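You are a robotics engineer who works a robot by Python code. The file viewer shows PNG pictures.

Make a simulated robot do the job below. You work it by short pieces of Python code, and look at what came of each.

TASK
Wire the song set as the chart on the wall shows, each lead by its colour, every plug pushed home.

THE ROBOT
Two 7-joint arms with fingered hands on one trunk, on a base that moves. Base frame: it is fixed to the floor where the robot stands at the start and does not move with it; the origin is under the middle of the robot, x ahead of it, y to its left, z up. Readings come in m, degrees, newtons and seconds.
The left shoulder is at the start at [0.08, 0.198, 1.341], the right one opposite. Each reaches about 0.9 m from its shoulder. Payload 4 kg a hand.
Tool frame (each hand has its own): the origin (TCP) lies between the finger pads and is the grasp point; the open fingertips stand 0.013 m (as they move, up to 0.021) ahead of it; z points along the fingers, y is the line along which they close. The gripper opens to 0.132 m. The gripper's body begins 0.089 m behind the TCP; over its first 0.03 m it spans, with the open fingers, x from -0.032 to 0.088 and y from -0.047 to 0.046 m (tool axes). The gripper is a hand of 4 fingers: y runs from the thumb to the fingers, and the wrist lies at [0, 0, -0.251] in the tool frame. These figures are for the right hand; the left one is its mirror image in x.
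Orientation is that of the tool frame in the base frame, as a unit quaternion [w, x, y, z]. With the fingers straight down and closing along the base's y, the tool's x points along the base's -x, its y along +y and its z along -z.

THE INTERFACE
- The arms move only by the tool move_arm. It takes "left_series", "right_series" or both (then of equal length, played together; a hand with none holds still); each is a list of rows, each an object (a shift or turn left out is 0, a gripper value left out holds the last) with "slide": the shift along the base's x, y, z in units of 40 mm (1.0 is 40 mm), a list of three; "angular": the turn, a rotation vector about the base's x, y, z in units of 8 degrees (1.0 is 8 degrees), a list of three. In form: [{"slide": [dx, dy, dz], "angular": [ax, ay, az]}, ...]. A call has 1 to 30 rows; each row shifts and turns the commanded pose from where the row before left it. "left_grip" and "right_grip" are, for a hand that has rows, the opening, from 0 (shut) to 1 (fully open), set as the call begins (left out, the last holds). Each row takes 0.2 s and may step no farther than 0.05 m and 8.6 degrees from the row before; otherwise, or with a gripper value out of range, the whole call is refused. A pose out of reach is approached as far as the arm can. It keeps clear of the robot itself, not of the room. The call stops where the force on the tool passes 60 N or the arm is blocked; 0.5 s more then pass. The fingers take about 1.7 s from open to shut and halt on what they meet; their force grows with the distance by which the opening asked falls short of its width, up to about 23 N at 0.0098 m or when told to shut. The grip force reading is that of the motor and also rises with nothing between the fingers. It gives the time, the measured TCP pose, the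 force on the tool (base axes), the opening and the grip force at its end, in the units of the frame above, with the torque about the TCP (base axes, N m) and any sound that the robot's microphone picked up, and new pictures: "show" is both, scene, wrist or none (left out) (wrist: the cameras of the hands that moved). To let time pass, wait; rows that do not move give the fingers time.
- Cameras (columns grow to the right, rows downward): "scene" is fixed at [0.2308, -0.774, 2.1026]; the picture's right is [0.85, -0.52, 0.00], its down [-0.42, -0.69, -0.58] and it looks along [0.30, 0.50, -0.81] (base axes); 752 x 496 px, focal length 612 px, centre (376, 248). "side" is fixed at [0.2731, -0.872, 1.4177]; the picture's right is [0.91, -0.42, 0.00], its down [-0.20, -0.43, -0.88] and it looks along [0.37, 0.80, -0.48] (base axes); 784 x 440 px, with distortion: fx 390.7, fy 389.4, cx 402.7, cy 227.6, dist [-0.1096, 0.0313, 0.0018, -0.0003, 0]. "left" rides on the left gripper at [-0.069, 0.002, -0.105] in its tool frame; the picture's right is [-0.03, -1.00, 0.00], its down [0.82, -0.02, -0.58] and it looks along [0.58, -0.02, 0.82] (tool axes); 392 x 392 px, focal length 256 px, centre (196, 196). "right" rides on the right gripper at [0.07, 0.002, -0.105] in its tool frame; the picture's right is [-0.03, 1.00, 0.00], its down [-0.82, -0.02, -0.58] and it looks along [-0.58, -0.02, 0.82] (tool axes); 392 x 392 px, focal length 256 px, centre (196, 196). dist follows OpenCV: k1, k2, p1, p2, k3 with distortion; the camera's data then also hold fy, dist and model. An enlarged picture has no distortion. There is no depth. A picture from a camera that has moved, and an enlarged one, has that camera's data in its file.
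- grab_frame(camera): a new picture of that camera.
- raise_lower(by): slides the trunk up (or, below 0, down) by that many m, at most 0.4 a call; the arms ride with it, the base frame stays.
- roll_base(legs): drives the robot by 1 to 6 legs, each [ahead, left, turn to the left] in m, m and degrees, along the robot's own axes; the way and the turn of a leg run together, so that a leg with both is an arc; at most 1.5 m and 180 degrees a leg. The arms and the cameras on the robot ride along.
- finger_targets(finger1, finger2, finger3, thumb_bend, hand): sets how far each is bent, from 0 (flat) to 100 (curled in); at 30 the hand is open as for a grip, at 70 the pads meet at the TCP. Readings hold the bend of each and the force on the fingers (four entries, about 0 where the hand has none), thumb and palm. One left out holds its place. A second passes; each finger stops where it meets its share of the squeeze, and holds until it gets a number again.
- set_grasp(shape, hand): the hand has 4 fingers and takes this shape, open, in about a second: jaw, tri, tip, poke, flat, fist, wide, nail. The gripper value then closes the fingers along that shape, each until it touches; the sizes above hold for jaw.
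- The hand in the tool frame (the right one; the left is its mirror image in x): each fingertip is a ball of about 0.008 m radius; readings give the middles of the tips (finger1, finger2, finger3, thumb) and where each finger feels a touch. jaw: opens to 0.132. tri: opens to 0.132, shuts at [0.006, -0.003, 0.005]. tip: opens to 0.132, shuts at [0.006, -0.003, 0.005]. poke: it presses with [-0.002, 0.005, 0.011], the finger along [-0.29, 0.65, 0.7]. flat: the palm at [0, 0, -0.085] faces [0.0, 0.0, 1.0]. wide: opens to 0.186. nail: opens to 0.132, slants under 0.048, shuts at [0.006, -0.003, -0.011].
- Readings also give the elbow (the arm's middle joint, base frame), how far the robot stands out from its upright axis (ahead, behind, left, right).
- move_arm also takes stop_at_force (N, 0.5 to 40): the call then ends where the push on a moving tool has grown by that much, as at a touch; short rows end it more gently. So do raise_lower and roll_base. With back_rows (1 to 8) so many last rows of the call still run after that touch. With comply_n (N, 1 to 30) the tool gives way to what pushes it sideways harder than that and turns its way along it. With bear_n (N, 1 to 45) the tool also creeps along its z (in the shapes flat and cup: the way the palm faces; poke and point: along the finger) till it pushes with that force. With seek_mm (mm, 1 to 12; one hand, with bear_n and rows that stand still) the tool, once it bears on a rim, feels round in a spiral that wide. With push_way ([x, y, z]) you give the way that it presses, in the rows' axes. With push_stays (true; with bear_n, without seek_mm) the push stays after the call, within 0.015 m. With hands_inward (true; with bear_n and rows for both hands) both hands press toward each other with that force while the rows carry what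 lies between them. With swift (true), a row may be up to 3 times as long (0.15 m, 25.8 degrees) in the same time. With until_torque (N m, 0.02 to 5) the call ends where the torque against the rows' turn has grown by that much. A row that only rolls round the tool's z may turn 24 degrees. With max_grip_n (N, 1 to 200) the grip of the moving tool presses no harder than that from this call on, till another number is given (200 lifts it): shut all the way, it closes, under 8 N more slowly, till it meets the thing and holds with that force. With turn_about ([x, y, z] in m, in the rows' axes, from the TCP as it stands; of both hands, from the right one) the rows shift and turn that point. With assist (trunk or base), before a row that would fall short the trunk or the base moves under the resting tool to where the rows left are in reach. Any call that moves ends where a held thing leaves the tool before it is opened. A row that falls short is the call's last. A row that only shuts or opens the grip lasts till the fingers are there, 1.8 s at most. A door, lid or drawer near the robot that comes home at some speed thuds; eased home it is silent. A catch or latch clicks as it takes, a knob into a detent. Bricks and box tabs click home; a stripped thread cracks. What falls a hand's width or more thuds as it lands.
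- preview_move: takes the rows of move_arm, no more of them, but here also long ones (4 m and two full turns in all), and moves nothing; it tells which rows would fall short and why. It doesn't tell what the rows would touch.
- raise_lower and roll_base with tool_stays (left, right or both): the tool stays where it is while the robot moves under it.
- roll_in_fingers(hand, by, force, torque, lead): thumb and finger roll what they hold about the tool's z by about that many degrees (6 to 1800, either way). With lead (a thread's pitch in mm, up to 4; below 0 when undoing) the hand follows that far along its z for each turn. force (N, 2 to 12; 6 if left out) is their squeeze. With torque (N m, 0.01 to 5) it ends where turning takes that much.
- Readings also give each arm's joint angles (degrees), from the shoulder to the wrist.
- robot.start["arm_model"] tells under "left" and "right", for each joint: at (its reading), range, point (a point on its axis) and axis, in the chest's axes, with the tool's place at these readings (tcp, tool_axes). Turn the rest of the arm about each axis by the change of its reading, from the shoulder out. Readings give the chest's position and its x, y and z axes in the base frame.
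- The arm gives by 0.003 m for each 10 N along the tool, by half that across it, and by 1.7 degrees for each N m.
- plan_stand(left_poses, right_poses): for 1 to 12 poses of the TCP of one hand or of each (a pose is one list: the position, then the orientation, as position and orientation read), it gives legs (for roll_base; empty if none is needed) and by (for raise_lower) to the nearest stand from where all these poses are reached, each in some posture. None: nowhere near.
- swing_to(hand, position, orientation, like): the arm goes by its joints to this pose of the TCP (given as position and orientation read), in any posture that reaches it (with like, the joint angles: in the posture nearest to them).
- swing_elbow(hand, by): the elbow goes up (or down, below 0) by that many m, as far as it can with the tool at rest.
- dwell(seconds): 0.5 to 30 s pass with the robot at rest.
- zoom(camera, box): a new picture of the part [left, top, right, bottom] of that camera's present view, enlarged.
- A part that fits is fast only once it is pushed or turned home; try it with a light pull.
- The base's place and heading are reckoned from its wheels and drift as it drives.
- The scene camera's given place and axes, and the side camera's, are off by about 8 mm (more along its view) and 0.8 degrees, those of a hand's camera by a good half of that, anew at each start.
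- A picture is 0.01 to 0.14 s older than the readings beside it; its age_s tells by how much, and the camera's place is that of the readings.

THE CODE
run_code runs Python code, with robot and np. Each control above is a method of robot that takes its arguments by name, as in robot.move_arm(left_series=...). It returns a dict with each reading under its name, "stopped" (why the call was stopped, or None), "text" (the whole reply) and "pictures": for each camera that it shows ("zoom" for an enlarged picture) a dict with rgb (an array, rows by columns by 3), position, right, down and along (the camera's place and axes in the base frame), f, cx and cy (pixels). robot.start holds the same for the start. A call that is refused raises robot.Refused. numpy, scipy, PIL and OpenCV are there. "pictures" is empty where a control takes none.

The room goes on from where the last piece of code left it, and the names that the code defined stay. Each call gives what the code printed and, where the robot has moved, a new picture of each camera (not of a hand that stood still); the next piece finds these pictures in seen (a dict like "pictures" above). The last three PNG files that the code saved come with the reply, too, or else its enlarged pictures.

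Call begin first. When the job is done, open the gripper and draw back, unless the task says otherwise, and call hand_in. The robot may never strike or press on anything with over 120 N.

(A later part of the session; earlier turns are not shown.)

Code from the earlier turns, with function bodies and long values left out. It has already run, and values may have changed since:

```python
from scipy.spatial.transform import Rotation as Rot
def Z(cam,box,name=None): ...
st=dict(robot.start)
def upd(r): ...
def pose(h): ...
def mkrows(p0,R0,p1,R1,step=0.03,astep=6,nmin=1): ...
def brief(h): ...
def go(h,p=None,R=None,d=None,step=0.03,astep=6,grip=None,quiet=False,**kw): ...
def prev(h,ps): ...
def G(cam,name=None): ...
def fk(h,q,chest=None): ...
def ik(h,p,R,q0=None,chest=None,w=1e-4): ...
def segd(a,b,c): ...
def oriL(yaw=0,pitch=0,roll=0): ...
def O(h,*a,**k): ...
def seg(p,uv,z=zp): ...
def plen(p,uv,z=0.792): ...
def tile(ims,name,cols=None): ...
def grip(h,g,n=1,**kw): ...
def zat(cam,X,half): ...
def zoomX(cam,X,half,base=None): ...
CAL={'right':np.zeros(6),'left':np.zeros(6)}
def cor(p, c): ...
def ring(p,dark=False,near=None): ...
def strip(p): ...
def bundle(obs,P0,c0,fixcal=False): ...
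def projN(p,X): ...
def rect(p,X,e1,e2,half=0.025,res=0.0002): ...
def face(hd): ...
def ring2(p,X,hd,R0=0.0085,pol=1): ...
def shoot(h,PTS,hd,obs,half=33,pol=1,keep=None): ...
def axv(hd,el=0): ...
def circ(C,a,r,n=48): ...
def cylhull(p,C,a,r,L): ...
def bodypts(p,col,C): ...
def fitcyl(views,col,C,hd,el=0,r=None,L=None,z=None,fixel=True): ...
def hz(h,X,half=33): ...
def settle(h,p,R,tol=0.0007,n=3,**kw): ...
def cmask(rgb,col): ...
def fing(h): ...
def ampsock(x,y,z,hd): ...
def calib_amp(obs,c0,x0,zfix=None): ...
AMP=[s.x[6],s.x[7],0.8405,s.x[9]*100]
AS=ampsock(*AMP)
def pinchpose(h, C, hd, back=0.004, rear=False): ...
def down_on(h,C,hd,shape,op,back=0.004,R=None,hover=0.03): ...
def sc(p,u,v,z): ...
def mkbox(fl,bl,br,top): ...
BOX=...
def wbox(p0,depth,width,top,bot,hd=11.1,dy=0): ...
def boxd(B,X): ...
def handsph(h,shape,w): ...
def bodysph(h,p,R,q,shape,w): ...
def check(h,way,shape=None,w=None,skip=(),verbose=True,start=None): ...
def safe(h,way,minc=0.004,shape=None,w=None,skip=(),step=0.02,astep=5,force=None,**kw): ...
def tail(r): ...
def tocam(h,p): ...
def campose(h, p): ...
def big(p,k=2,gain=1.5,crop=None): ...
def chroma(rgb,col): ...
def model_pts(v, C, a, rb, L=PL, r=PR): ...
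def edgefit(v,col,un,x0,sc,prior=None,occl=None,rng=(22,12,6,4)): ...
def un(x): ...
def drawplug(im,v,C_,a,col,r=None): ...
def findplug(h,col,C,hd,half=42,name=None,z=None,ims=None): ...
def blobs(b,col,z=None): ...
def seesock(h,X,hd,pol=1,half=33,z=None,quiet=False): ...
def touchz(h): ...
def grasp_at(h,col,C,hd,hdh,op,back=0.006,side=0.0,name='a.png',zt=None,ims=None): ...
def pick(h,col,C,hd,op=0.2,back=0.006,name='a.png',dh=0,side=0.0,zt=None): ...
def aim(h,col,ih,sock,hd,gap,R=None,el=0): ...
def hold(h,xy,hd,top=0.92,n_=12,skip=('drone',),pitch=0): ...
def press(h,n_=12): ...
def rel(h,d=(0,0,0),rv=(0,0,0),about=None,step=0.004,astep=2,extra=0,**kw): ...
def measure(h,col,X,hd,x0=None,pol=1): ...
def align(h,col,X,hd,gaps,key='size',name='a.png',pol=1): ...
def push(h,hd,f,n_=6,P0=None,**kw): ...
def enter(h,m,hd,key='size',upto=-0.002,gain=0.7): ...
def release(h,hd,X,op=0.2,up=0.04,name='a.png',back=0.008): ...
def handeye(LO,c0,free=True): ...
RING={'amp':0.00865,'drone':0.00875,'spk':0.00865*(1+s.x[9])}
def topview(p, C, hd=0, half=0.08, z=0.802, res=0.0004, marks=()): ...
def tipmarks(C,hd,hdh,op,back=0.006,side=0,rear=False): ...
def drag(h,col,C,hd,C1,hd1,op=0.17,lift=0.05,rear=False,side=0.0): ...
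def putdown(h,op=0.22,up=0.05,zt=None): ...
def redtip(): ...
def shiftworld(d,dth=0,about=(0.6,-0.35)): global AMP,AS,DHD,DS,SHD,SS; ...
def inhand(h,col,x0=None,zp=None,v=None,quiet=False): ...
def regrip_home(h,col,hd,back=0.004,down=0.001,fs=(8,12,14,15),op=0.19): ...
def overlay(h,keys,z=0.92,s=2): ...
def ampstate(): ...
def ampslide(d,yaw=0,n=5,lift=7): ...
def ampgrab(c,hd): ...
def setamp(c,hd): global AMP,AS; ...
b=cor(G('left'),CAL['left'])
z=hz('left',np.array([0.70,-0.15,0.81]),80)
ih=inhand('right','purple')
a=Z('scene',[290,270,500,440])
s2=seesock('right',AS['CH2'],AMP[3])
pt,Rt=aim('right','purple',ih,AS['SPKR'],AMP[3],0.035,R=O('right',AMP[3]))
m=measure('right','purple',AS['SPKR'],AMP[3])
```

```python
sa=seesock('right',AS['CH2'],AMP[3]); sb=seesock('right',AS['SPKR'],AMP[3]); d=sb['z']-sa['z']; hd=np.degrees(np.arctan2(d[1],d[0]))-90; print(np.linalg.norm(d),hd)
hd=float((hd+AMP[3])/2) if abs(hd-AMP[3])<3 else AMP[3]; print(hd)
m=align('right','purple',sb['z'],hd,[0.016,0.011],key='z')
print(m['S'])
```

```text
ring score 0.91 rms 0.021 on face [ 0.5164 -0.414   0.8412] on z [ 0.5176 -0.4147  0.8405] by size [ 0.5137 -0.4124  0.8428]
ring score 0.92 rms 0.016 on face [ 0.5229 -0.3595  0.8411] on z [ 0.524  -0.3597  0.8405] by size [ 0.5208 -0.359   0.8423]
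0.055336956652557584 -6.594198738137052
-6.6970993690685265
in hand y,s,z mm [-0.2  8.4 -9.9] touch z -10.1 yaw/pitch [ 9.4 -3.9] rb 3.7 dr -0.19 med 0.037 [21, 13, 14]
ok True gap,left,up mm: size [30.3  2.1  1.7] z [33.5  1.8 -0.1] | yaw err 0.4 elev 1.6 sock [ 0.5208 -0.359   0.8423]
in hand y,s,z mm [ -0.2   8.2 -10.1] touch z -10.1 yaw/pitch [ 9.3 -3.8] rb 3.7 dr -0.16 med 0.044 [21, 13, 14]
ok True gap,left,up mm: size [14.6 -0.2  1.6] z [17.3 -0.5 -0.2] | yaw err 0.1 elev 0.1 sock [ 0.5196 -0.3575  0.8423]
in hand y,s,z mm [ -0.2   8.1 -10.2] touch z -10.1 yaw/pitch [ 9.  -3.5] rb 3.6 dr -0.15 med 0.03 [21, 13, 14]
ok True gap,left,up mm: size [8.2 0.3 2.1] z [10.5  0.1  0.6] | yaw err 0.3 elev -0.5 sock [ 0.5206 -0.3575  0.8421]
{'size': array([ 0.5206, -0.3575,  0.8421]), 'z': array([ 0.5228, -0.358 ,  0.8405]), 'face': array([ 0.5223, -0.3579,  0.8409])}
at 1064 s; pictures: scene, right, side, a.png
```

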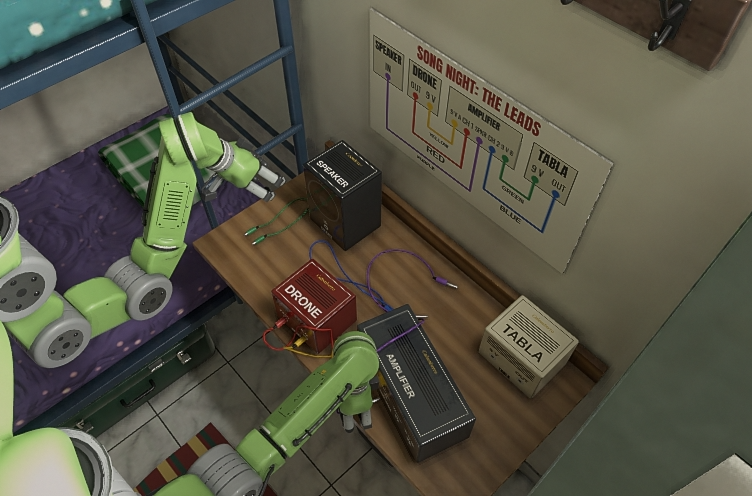

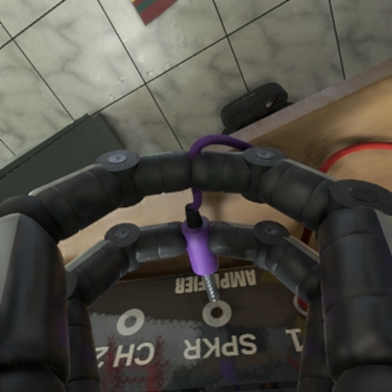

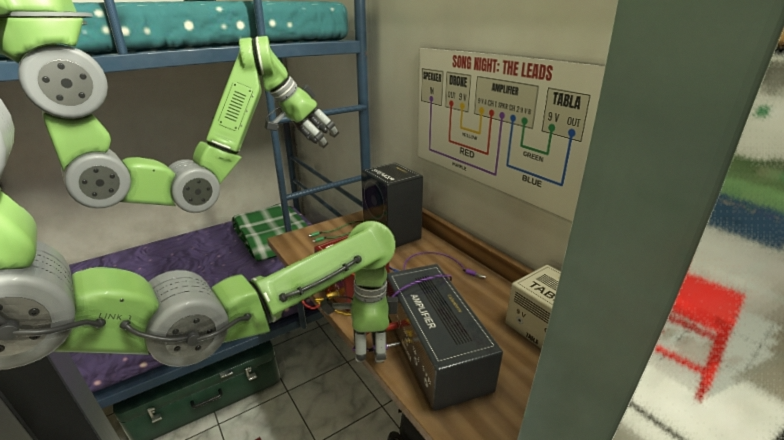

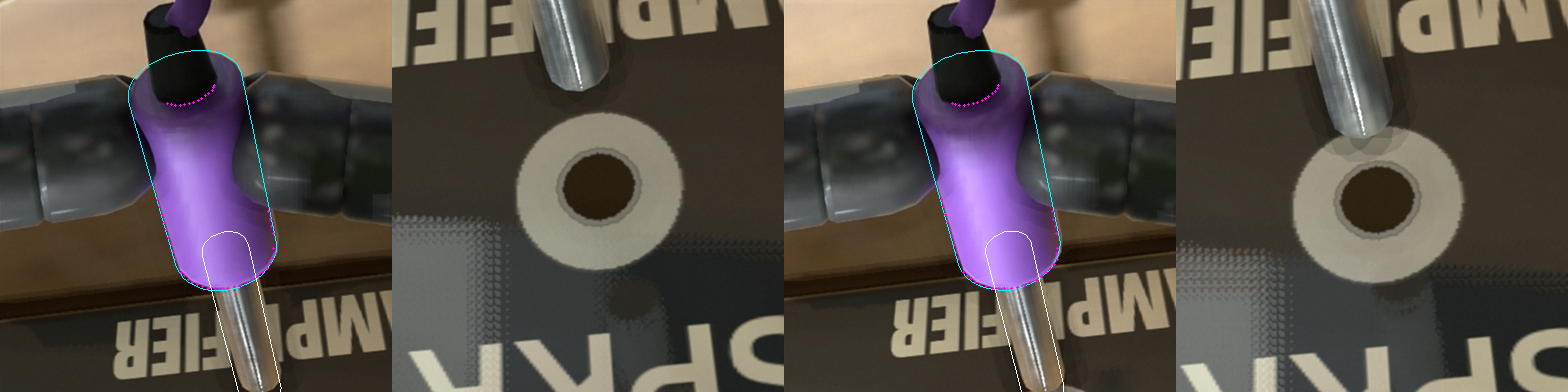

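```python
P0=enter('right',m,hd,key='z',upto=-0.006)
i0=inhand('right','purple')
if (pose('right')[0]-P0)@axv(hd)>0.004:
    for f in (4,6,6):
        sn=push('right',hd,f,6,P0)
        if (pose('right')[0]-P0)@axv(hd)>0.0165: break
i=inhand('right','purple'); tile([i0['im'],i['im'],G('right')],'a.png'); fing('right')
```

```text
entered mm [5.9 0.6 0.5] [-0.8, -0.3, -0.1] None
  | stops so far: 2
in hand y,s,z mm [-0.3  8.5 -9.8] touch z -9.8 yaw/pitch [ 8.7 -4.1] rb 3.7 dr -0.21 med 0.055 [21, 14, 14]
push 4 travel mm [13.3  0.8  0.3] F mean [-0.4 -0.5 -0.4] now -0.7 None   | stops so far: 2
push 6 travel mm [15.7  1.2  0.2] F mean [-3.7 -0.6 -0. ] now -4.2 None   | stops so far: 2
push 6 travel mm [18.8  1.3  0.7] F mean [-3.8 -0.3 -0.6] now -3.9 None   | stops so far: 2
in hand y,s,z mm [ -0.3   7.5 -10.2] touch z -10.2 yaw/pitch [ 7.6 -3.6] rb 3.7 dr -0.12 med 0.028 [21, 12, 14]
  tips [[0.0182, 0.0023, -0.0115], [-0.0185, 0.0107, -0.0118], [-0.0191, -0.0118, -0.012], [0.0188, -0.0073, -0.0132]] ff [0.0, 10.6, 10.9, 0.1, 0.0, 0.0] bend [77.0, 74.0, 73.0, 87.0] touch [None, [-0.0201, 0.006, -0.0103], [-0.0178, -0.007, -0.0114], None]
at 1072 s; pictures: scene, right, side, a.png
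```

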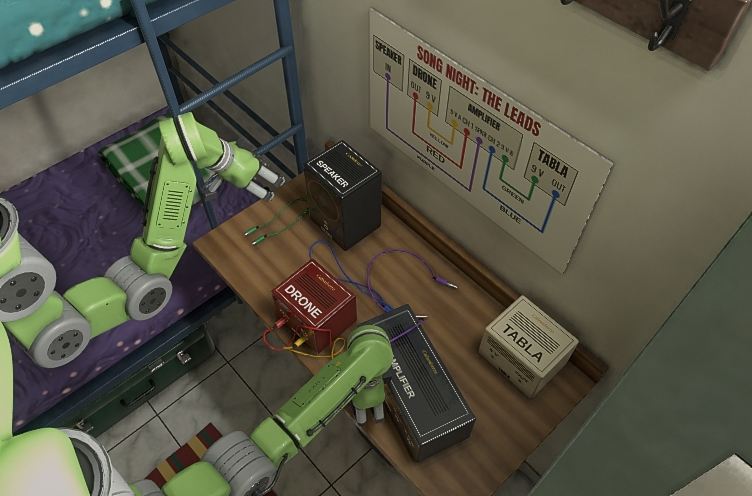

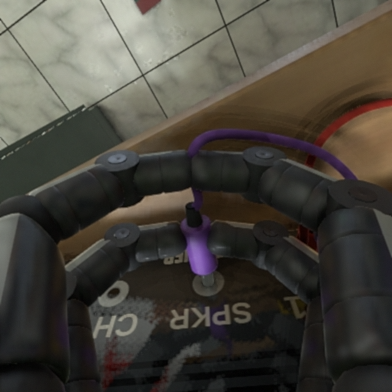

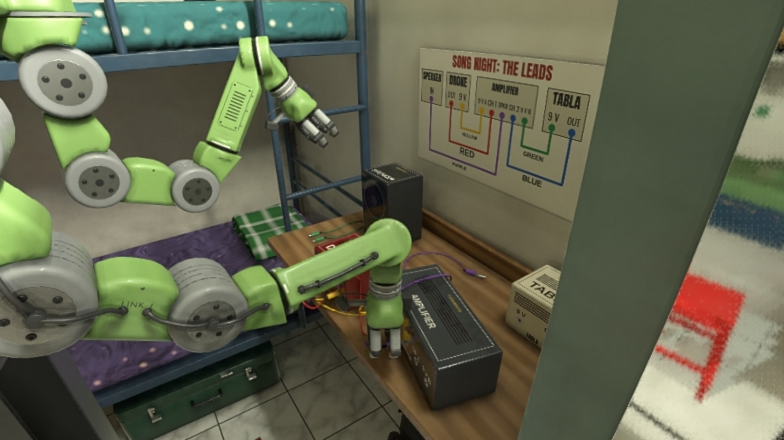

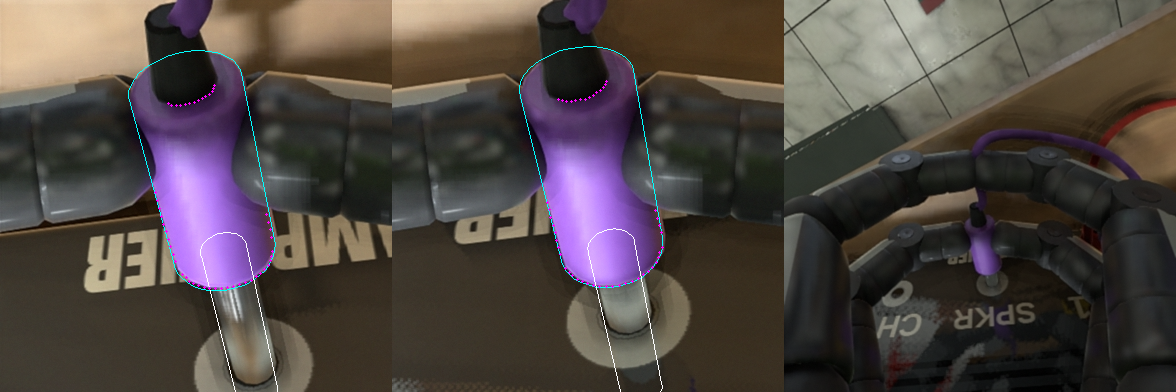

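```python
def square(h,col,hd,pitch=0,s=0.0095,op=0.2,zc=-0.0104,ihh=None):
    ihh=inhand(h,col) if ihh is None else ihh; P,R=pose(h); Cw=P+R@ihh['C']
    push(h,hd,1,5); grip(h,op,n=3,max_grip_n=200)
    R1=O(h,hd,pitch); sx=-0.018 if h=='right' else 0.018
    pin_=Cw-axv(hd)*s; t=pin_-R1@np.array([sx,0,zc])
    P,R=pose(h); rv=np.degrees(Rot.from_matrix(R1@R.T).as_rotvec())
    rel(h,t-P,rv,step=0.002,astep=2,stop_at_force=4,extra=1); print(brief(h))
    return t,R1
def home(h,col,hd,fs=(10,13,14,15),ims=()):
    grip(h,0,n=8,max_grip_n=20); fing(h); print(brief(h))
    P1=pose(h)[0]; sn=False
    for f in fs:
        sn=push(h,hd,f,8,P1)
        if sn: break
    i=inhand(h,col); tile(list(ims)+[i['im'],G(h)],'a.png'); fing(h); return sn
t,R1=square('right','purple',hd,ihh=i)
i0=inhand('right','purple'); tile([i0['im'],G('right')],'a.png')
```

```text
push 1 travel mm [0. 0. 0.] F mean [-1.6 -0.7 -0.9] now -0.1 None   | stops so far: 2
right t=1076.7 p=[ 0.4699 -0.3497  0.8308] z=[-0.002 -0.006 -1.   ] x=[-0.994  0.11   0.002] F=[0.8, -0.6, 0.4] w=0.0268 g=0.2 stop=None
in hand y,s,z mm [ -1.3   5.2 -11.4] touch z -12.1 yaw/pitch [-0.9 -0.4] rb 3.8 dr -0.25 med 0.051 [21, 40, 17]
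at 1077 s; pictures: scene, right, side, a.png
```

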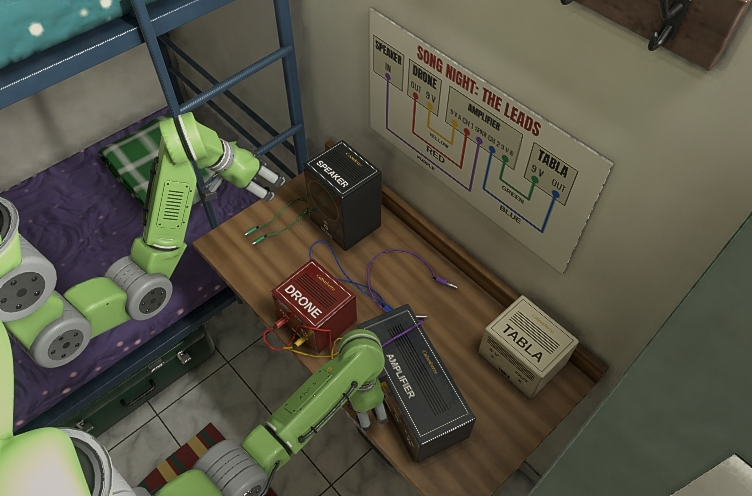

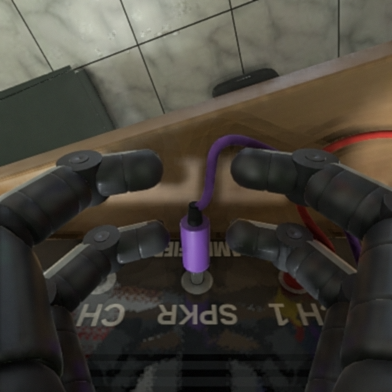

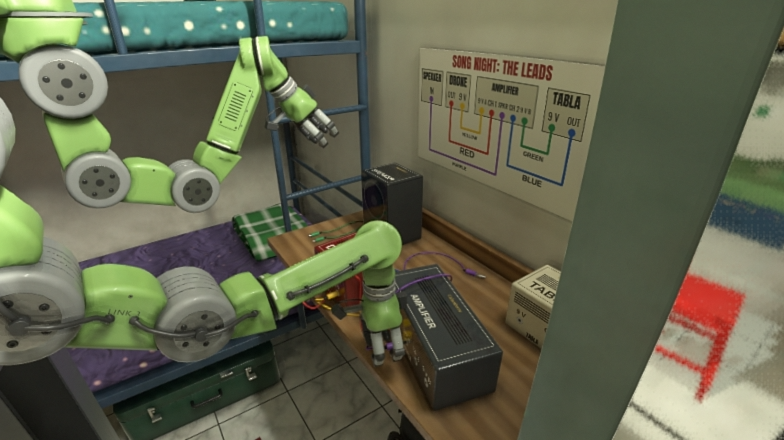

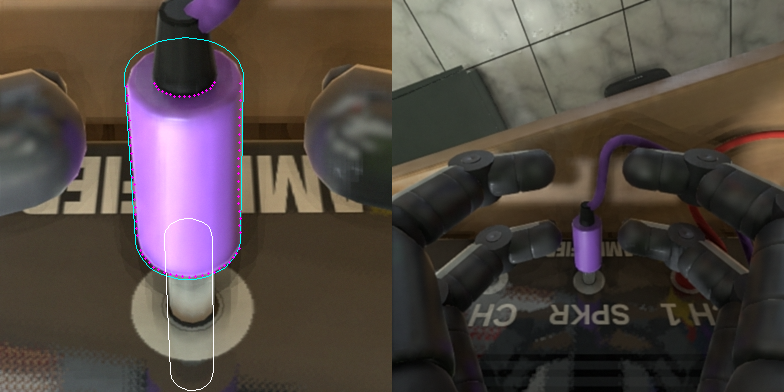

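```python
rel('right',-axv(hd)*0.003-axv(hd+90)*0.0011,step=0.002,extra=1)
sn=home('right','purple',hd,fs=(9,12,14,14,15))
```

```text
tips [[0.0178, 0.0052, -0.0102], [-0.0178, 0.0113, -0.0121], [-0.0182, -0.0117, -0.0118], [0.018, -0.0077, -0.0101]] ff [0.0, 16.1, 17.3, 0.1, 0.1, 0.1] bend [76.0, 74.0, 73.0, 85.0] touch [None, [-0.0189, 0.0064, -0.0096], [-0.0177, -0.0066, -0.0102], None]
right t=1080.4 p=[ 0.4673 -0.3504  0.8303] z=[-0.002 -0.006 -1.   ] x=[-0.994  0.11   0.002] F=[0.7, 0.1, -0.3] w=0.0005 g=19.8 stop=None
push 9 travel mm [ 3.8  0.4 -0.1] F mean [-5.8  0.   0.4] now -8.0 None   | stops so far: 2
push 12 travel mm [ 3.7 -0.4 -0.1] F mean [-11.   -0.    2.2] now -12.3 None   | stops so far: 2
push 14 travel mm [ 6.5 -1.2  0.1] F mean [-13.    0.6   2.3] now -13.4 None   | stops so far: 2
push 14 travel mm [ 6.6 -1.1  0.1] F mean [-13.5   0.9   2.2] now -13.5 None   | stops so far: 2
push 15 travel mm [13.5  0.1 -0.3] F mean [-10.9   0.4   1.7] now -10.0 None   | stops so far: 2
in hand y,s,z mm [-0.4  9.9 -9.6] touch z -9.4 yaw/pitch [-0.9  0. ] rb 3.6 dr 0.01 med 0.032 [21, 14, 10]
  tips [[0.0178, 0.0052, -0.0102], [-0.0178, 0.0113, -0.0121], [-0.0182, -0.0117, -0.0118], [0.0174, -0.008, -0.0095]] ff [0.1, 18.3, 18.3, 0.0, 0.0, 0.1] bend [76.0, 74.0, 73.0, 85.0] touch [None, [-0.0174, 0.0063, -0.0098], [-0.0179, -0.0064, -0.0102], None]
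at 1090 s; pictures: scene, right, side, a.png
```

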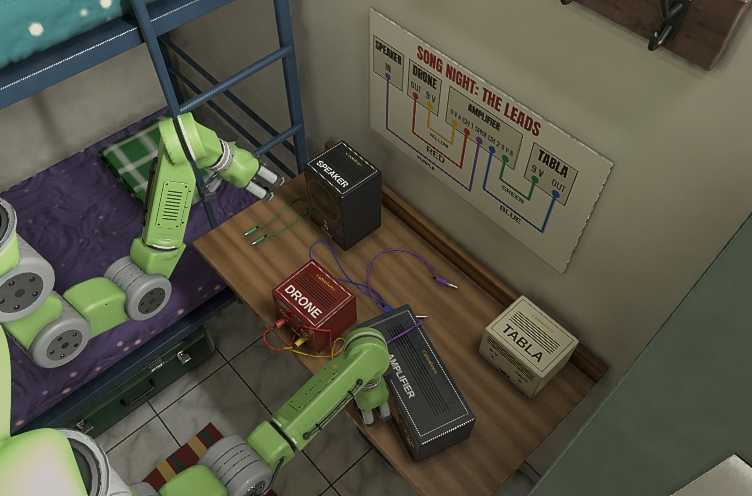

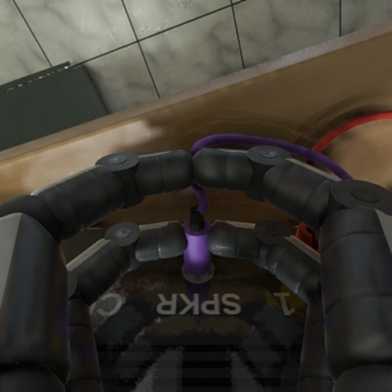

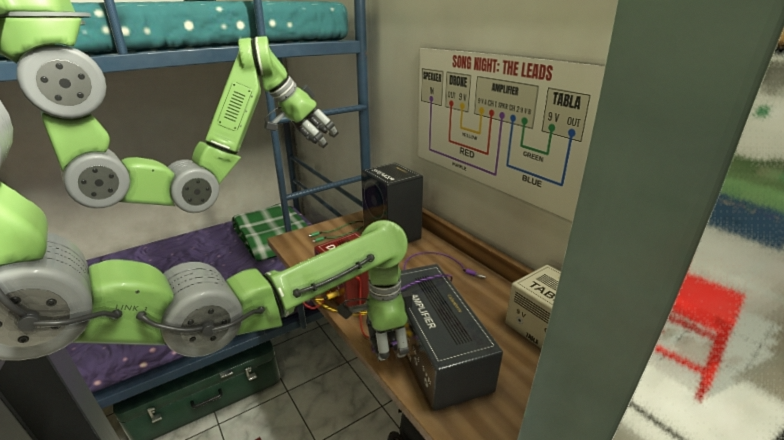

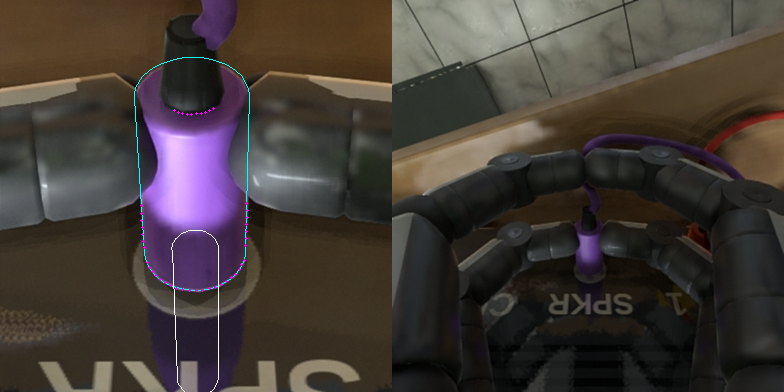

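```python
P1=pose('right')[0]
for f in (14,15):
    sn=push('right',hd,f,6,P1)
    if sn: break
i=inhand('right','purple'); tile([i['im']],'a.png')
```

```text
push 14 travel mm [ 2.3 -1.   0. ] F mean [-11.1   0.5   2.3] now -12.1 None   | heard: snap | stops so far: 2
in hand y,s,z mm [-0.4 10.2 -9.5] touch z -9.2 yaw/pitch [-0.8  1.2] rb 3.1 dr -0.0 med 0.036 [21, 14, 17]
at 1091 s; pictures: scene, side, a.png
```

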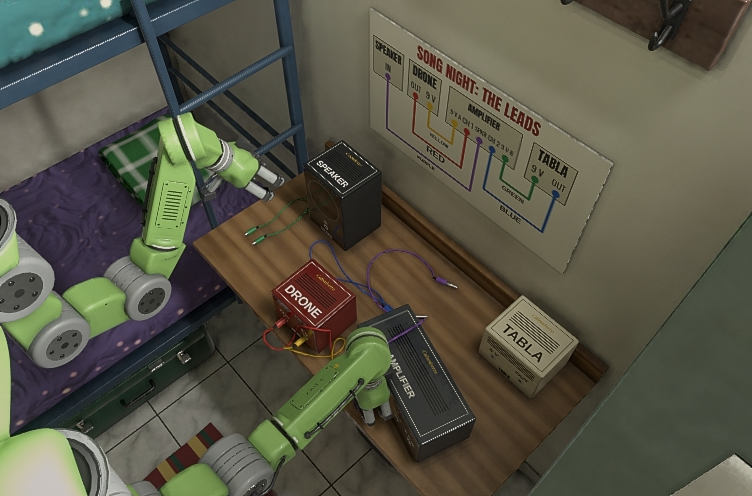

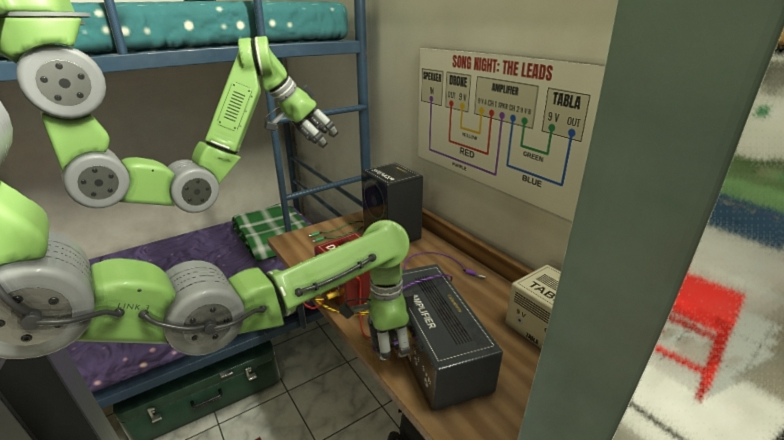

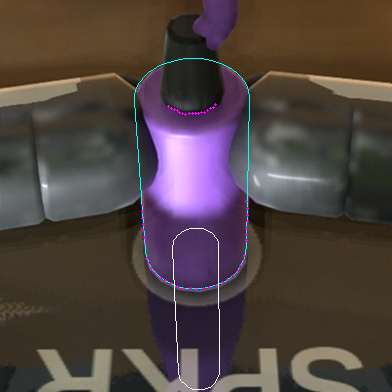

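```python
z=release('right',hd,AS['SPKR'],op=0.19,up=0.025)
rel('right',[-0.015,-0.04,0.02],step=0.01,stop_at_force=3)
rel('right',[0,-0.02,0.09],step=0.02,stop_at_force=3); print(brief('right'))
a=Z('side',[300,230,500,380]); tile([big(z,1),big(a,1)],'a.png')
```

```text
push 1 travel mm [0. 0. 0.] F mean [-4.6  0.8  0.6] now -1.2 None   | stops so far: 2
pull [1.95, 0.78, 0.1] moved mm -0.2   | stops so far: 2
right t=1096.5 p=[ 0.4744 -0.3521  0.8562] z=[-0.002 -0.006 -1.   ] x=[-0.994  0.11   0.002] F=[0.1, 0.0, 0.2] w=0.0253 g=0.0 stop=None
right t=1103.0 p=[ 0.4568 -0.4115  0.9666] z=[-0.002 -0.006 -1.   ] x=[-0.994  0.11   0.002] F=[0.3, -0.5, -0.1] w=0.0253 g=0.0 stop=None
at 1103 s; pictures: scene, right, side, a.png
```

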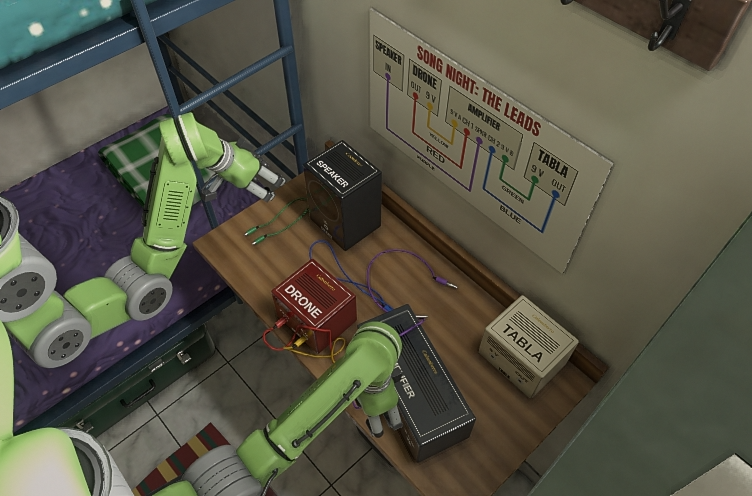

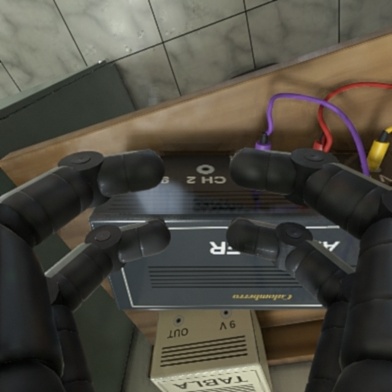

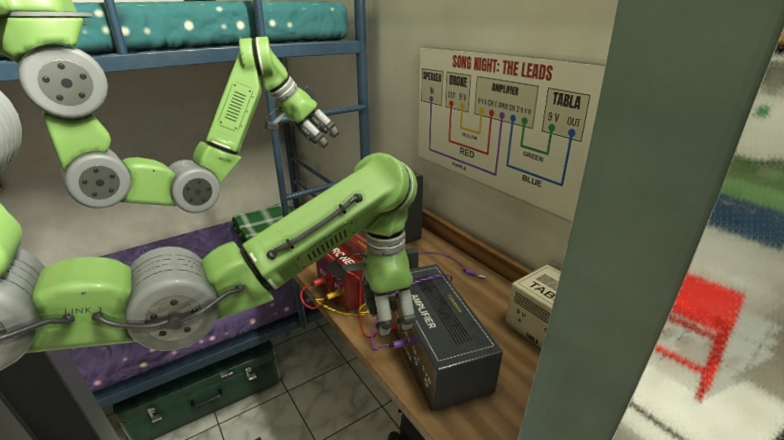

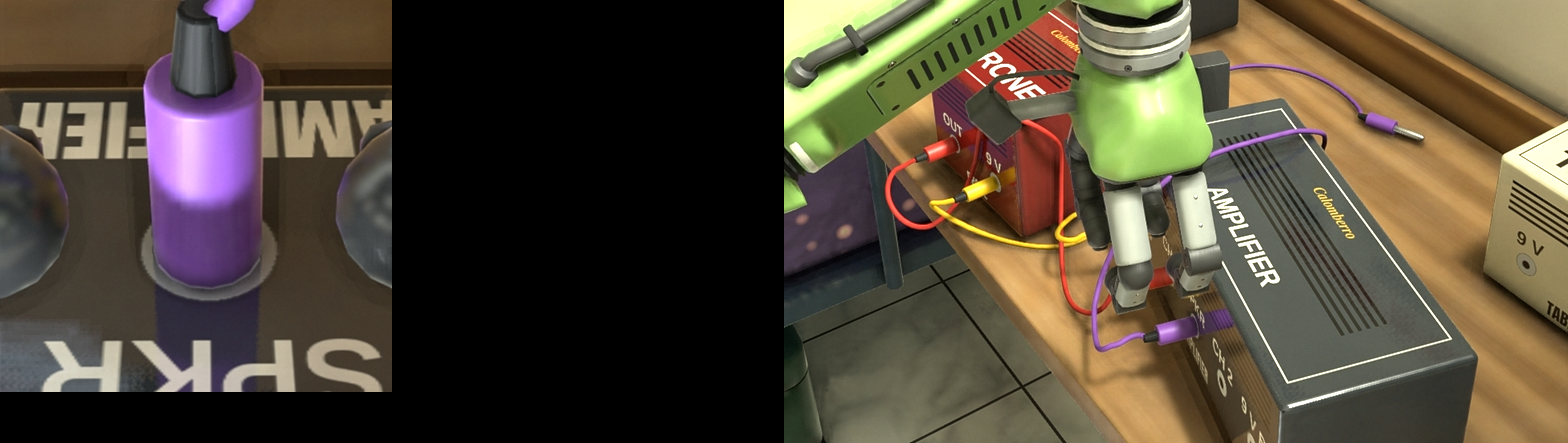

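```python
assert safe('right',[((0.50,-0.38,1.02),O('right',-20))])
r=upd(robot.roll_base(legs=[[0.195,0.115,0]])); print(r['stopped'],st['robot x, y, heading'],brief('right'))
r=upd(robot.raise_lower(by=-0.05)); print(st['chest position'],brief('left'))
grip('right',0.7)
assert safe('right',[((0.76,-0.17,0.97),O('right',-50)),((0.785,-0.15,0.89),O('right',-60))])
b=cor(G('right'),CAL['right']); bl=blobs(b,'purple')
tile([topview(b,(0.77,-0.17),-60,half=0.14,res=0.0004)],'a.png')
```

```text
clear {} ik 0.0 [-10.   6.  67.  42. 116. 152.  57.]
right t=1104.2 p=[ 0.5022 -0.3792  1.0193] z=[-0.005  0.005 -1.   ] x=[-0.94   0.341  0.007] F=[1.1, 0.0, 0.1] w=0.0253 g=0.1 stop=None err 2.4 mm 0.4 deg
None [0.1308, -0.1561, -0.1] right t=1106.6 p=[ 0.6905 -0.2656  1.0204] z=[-0.004  0.003 -1.   ] x=[-0.939  0.344  0.004] F=[0.1, -0.5, 0.4] w=0.0253 g=0.1 stop=None
[0.1337, -0.1557, 1.3141] left t=1107.8 p=[0.6848 0.1733 1.1125] z=[ 0.566  0.101 -0.819] x=[0.807 0.14  0.574] F=[0.0, -0.1, -0.8] w=0.0257 g=0.1 stop=None
clear {} ik 0.0 [-20.  55.   7.  30. 144. 112. 133.]
right t=1113.2 p=[ 0.7847 -0.1509  0.8883] z=[ 0.002 -0.004 -1.   ] x=[-0.496  0.868 -0.004] F=[-0.5, 0.0, 0.8] w=0.0914 g=0.0 stop=None err 1.9 mm 0.4 deg
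purple [ 0.8049 -0.0631  0.8067] 116 220
purple [ 0.6593 -0.2349  0.8067] 101 433
purple [ 0.8149 -0.1699  0.8067] 120 604
at 1113 s; pictures: scene, right, left, side, a.png
```

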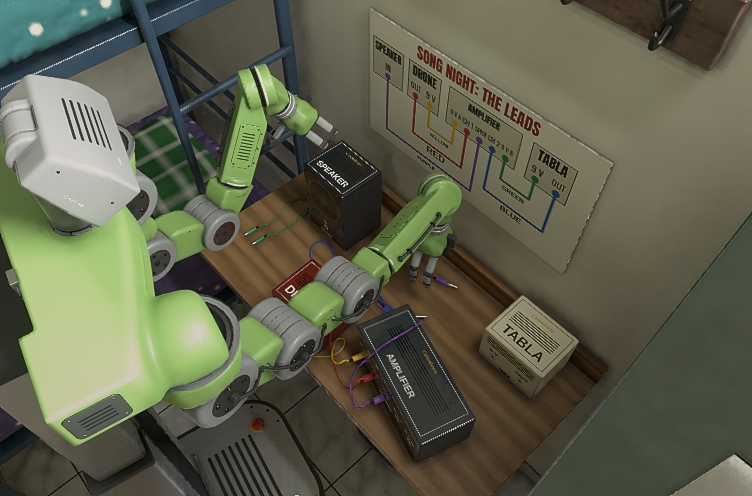

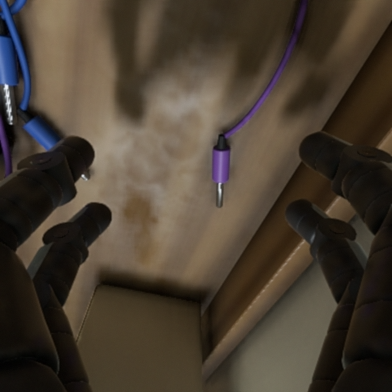

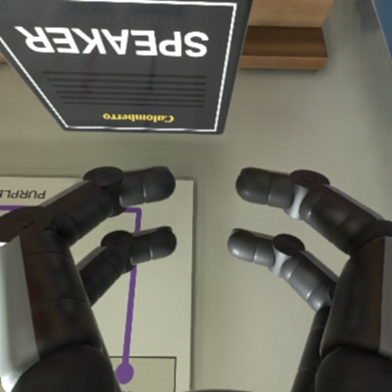

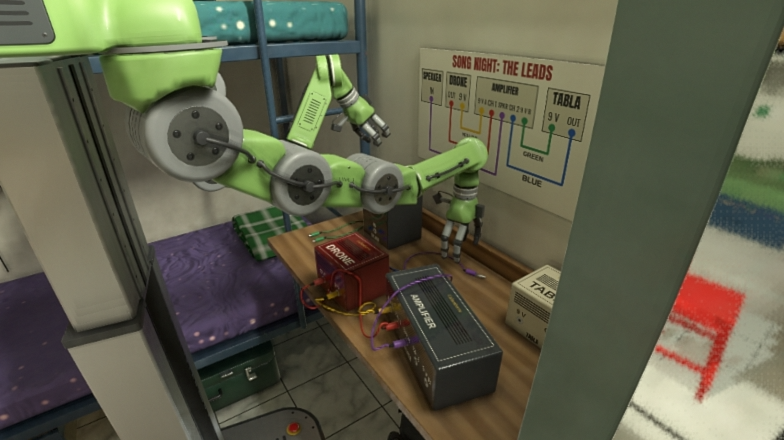

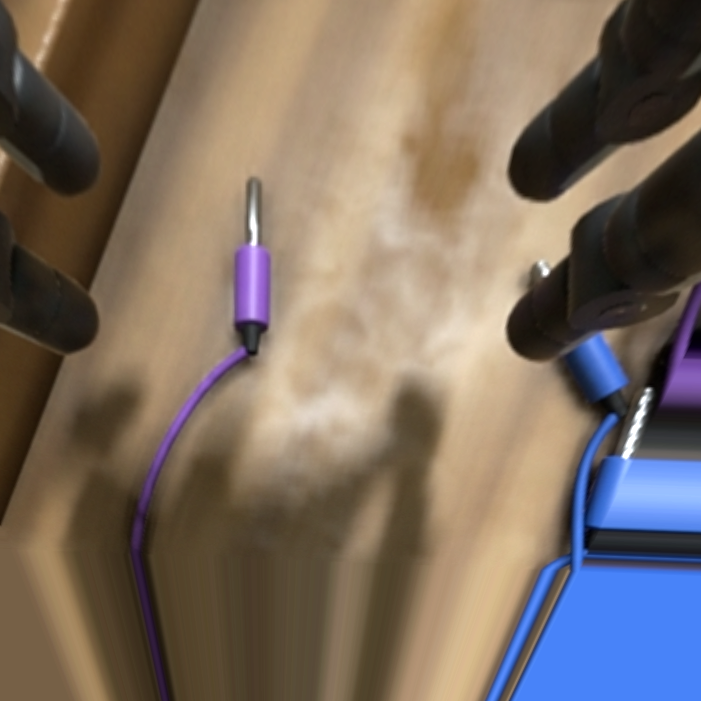

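```python
go('right',[0.785,-0.165,0.905],O('right',-61),quiet=True)
upd(robot.set_grasp(shape='jaw',hand='right')); grip('right',0.3)
assert safe('right',[((0.805,-0.165,0.875),O('right',-61))],minc=0.002)
ims=[]; f1=findplug('right','purple',(0.8149,-0.1699),-61,half=42,ims=ims)
ok=drag('right','purple',f1['C'],f1['hd'],(0.785,-0.272),-82,op=0.17,lift=0.05,rear=True)
if ok:
    grip('right',0.5)
    go('right',[0.775,-0.235,0.885],O('right',-75))
b=cor(G('right'),CAL['right']); bl=blobs(b,'purple')
tile(ims+[topview(b,(0.77,-0.24),-80,half=0.12,res=0.0004)],'a.png')
```

```text
clear {'wall': (0.032, 'hand', 0, 1.0)} ik 0.0018 [-18.  73. -12.  19. 151.  95. 140.]
right t=1117.9 p=[ 0.8053 -0.1647  0.8743] z=[ 0.001 -0.005 -1.   ] x=[-0.482  0.876 -0.005] F=[0.1, 0.4, 0.6] w=0.0393 g=0.1 stop=None err 0.8 mm 0.4 deg
purple C [ 0.8147 -0.1699  0.8067] hd -60.9 rms 0.047
clear {'tabla': (0.022, 'hand', 2, 1.0), 'rail': (0.01, 'hand', 1, 1.0), 'wall': (0.021, 'hand', 1, 1.0)} ik 0.0226 [ -6.  46.   4.  47. 139. 119. 138.]
NO
purple [ 0.8118 -0.0833  0.8067] 108 216
purple [ 0.8154 -0.1705  0.8067] 117 805
purple [ 0.734  -0.3896  0.8067] 95 118
at 1118 s; pictures: scene, right, side, a.png
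```

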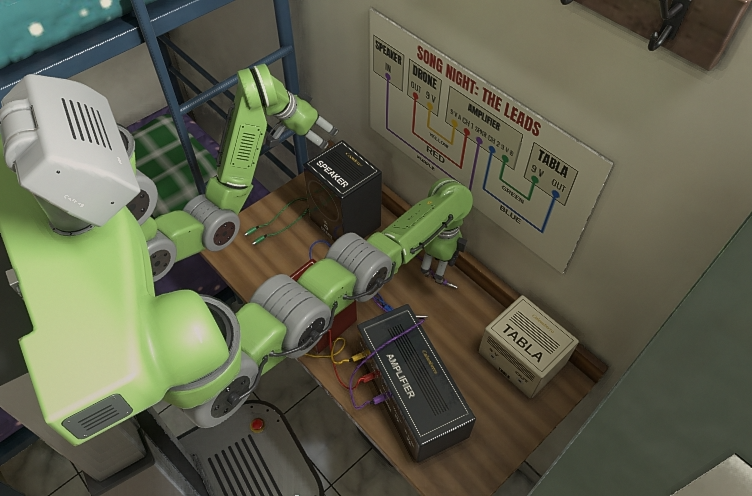

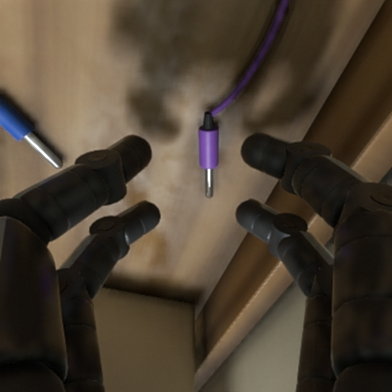

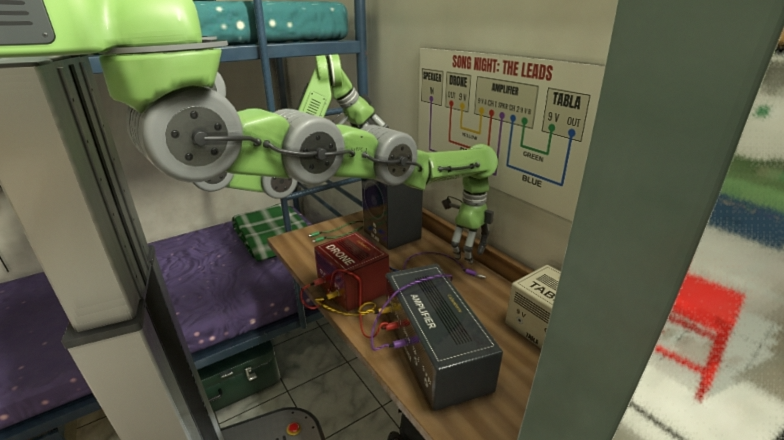

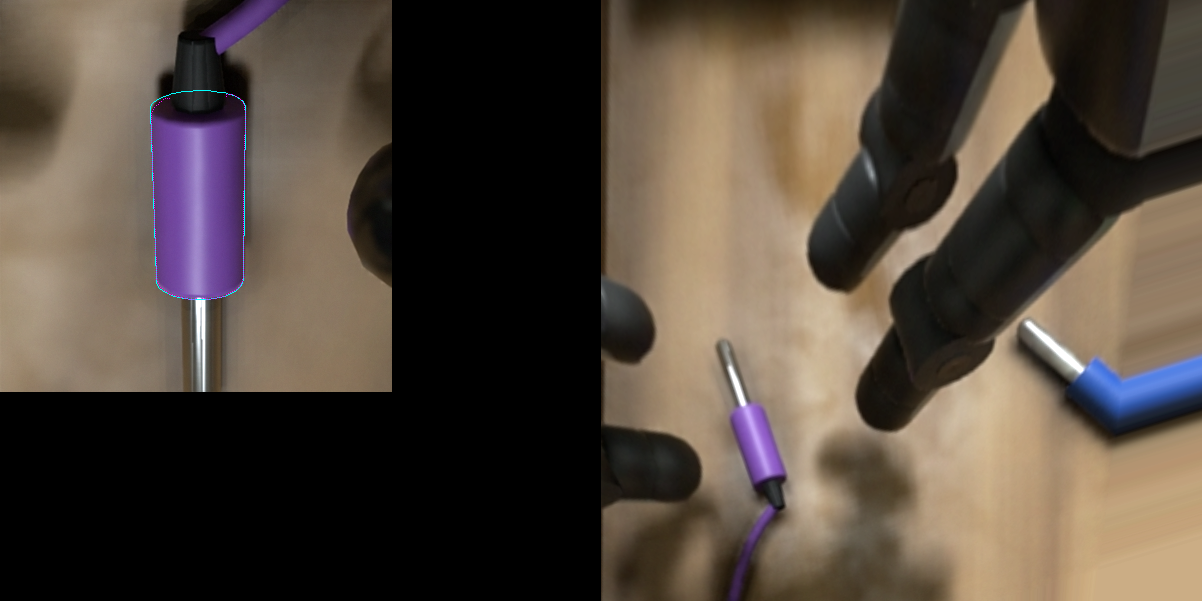

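```python
print(st['left_elbow'],st['right_elbow'],st['chest position'])
r=upd(robot.roll_base(legs=[[0.03,0.025,0]],tool_stays='both')); print(r['stopped'],st['robot x, y, heading'],brief('right'),st['chest position'])
ims=[]; f1=findplug('right','purple',f1['C'],f1['hd'],half=42,ims=ims)
ok=drag('right','purple',f1['C'],f1['hd'],(0.785,-0.272),-82,op=0.17,lift=0.05,rear=True)
if ok:
    grip('right',0.5)
    go('right',[0.775,-0.235,0.885],O('right',-75))
b=cor(G('right'),CAL['right']); bl=blobs(b,'purple')
tile(ims+[topview(b,(0.77,-0.24),-80,half=0.12,res=0.0004)],'a.png')
```

```text
[0.3574, 0.0873, 1.0761] [0.5178, -0.2578, 1.2092] [0.1343, -0.1548, 1.315]
None [0.1629, -0.132, -0.0] right t=1120.2 p=[ 0.8035 -0.168   0.874 ] z=[-0.001 -0.002 -1.   ] x=[-0.48   0.877 -0.001] F=[0.7, -0.5, 0.2] w=0.0393 g=0.0 stop=None [0.1647, -0.1309, 1.313]
purple C [ 0.8146 -0.1693  0.8067] hd -61.0 rms 0.093
clear {'tabla': (0.022, 'hand', 2, 1.0), 'rail': (0.01, 'hand', 1, 1.0), 'wall': (0.021, 'hand', 1, 1.0)} ik 0.0006 [ -4.  35.  11.  57. 134. 129. 130.]
right t=1125.4 p=[ 0.8233 -0.1851  0.8226] z=[ 0.003  0.001 -1.   ] x=[-0.48   0.877 -0.001] F=[-6.7, -1.1, 2.5] w=0.0217 g=0.1 stop=None
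  tips [[0.0181, 0.0193, 0.0045], [-0.0177, 0.0189, 0.0051], [-0.0183, -0.0192, 0.0044], [0.0191, -0.019, 0.0046]] ff [0.1, 7.0, 0.0, 0.0, 0.0, 0.1] bend [63.0, 64.0, 64.0, 63.0] touch [None, [-0.0209, 0.0533, -0.0373], None, None]
right t=1128.2 p=[ 0.8252 -0.1852  0.8245] z=[-0.005  0.003 -1.   ] x=[-0.482  0.876  0.005] F=[1.4, 0.7, 2.6] w=0.0002 g=4.8 stop=None
  tips [[0.0179, 0.0085, 0.0047], [-0.0188, 0.006, 0.0048], [-0.0181, -0.0073, 0.005], [0.0192, -0.0056, 0.0053]] ff [0.0, 0.1, 0.0, 0.1, 4.6, 0.0] bend [70.0, 71.0, 71.0, 70.0] touch [None, None, None, [0.0176, -0.0011, 0.0084]]
right t=1132.2 p=[ 0.7852 -0.2889  0.8256] z=[ 0.    -0.003 -1.   ] x=[-0.142  0.99  -0.003] F=[-0.5, -0.6, 1.4] w=0.0002 g=5.1 stop=None err 2.5 mm 0.2 deg
  tips [[0.0182, 0.0061, 0.0056], [-0.0188, 0.006, 0.0048], [-0.0181, -0.0073, 0.005], [0.0192, -0.0056, 0.0053]] ff [0.0, 0.1, 0.0, 0.0, 0.0, 0.1] bend [70.0, 71.0, 71.0, 70.0] touch [None, None, None, [0.0176, -0.0011, 0.0084]]
right t=1134.5 p=[ 0.7853 -0.2891  0.8747] z=[ 0.003 -0.003 -1.   ] x=[-0.142  0.99  -0.003] F=[-0.2, 0.2, -0.3] w=0.026 g=0.1 stop=None err 0.4 mm 0.2 deg
right t=1136.4 p=[ 0.776  -0.2345  0.8856] z=[ 0.003 -0.002 -1.   ] x=[-0.253  0.968 -0.003] F=[0.1, 0.3, -0.2] w=0.0648 g=0.0 stop=None err 1.3 mm 0.4 deg
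purple [ 0.8094 -0.155   0.8067] 99 187
purple [ 0.6528 -0.2473  0.8067] 84 1813
purple [ 0.7799 -0.2622  0.8067] 97 608
at 1136 s; pictures: scene, right, side, a.png
```

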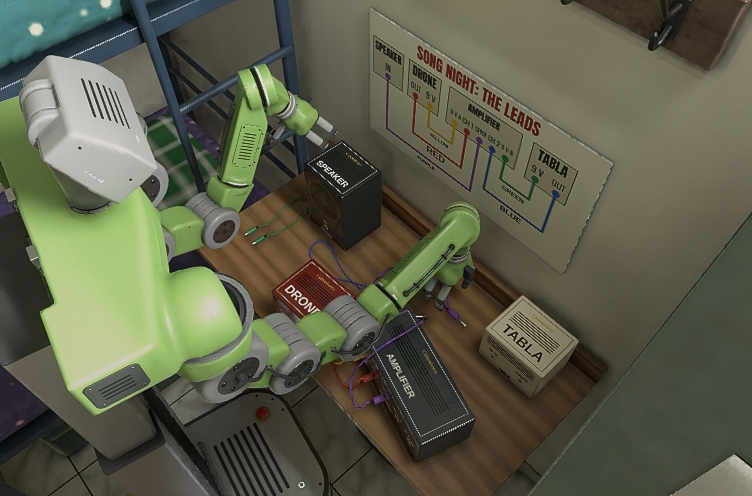

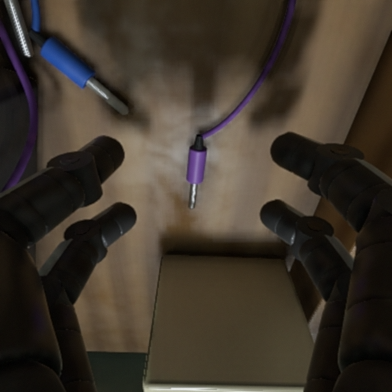

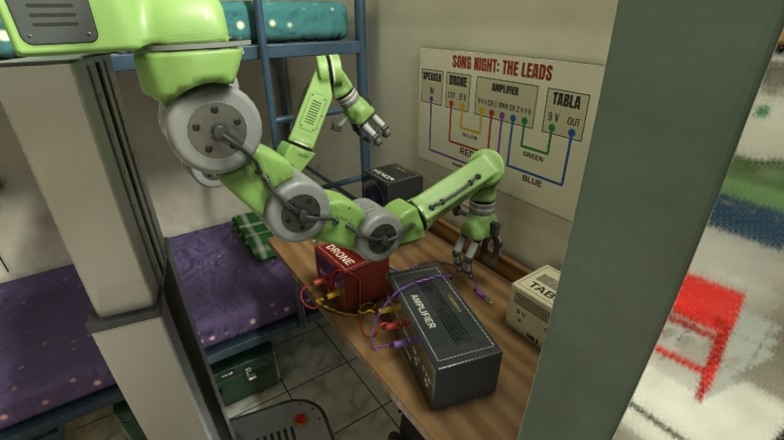

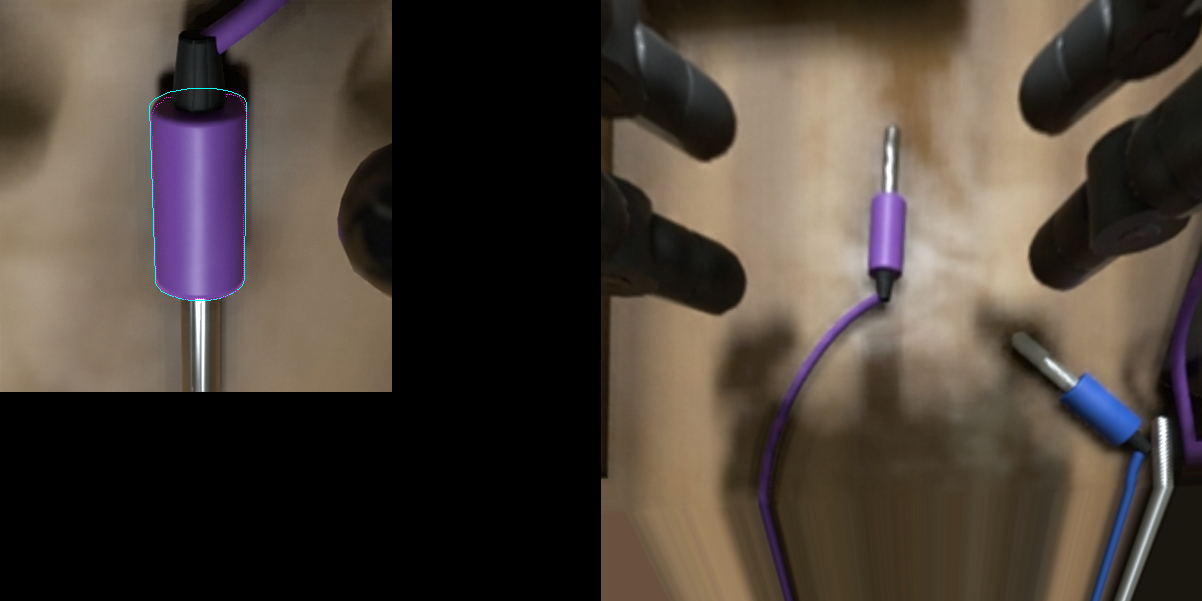

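```python
BOX['rail']['top']=0.862; BOX['rail']['c']=BOX['rail']['c']-axv(11.1)[:2]*0.007
go('right',[0.775,-0.24,0.90],O('right',-75),quiet=True)
upd(robot.set_grasp(shape='nail',hand='right')); grip('right',0.6)
go('right',[0.777,-0.235,0.865],O('right',-78),quiet=True,stop_at_force=4)
ims=[]; f1=findplug('right','purple',(0.780,-0.262),-82,half=45,ims=ims)
b=cor(G('right'),CAL['right'])
tile([topview(b,f1['C'],f1['hd'],half=0.07,res=0.0003,marks=tipmarks(f1['C'],f1['hd'],f1['hd']+dh,op,back=bk,side=sd)) for dh,op,bk,sd in[(0,0.19,0.008,-0.002),(5,0.19,0.008,-0.002),(10,0.19,0.007,-0.001)]],'a.png')
```

```text
purple C [ 0.7821 -0.2625  0.8067] hd -82.9 rms 0.079
at 1142 s; pictures: scene, right, side, a.png
```

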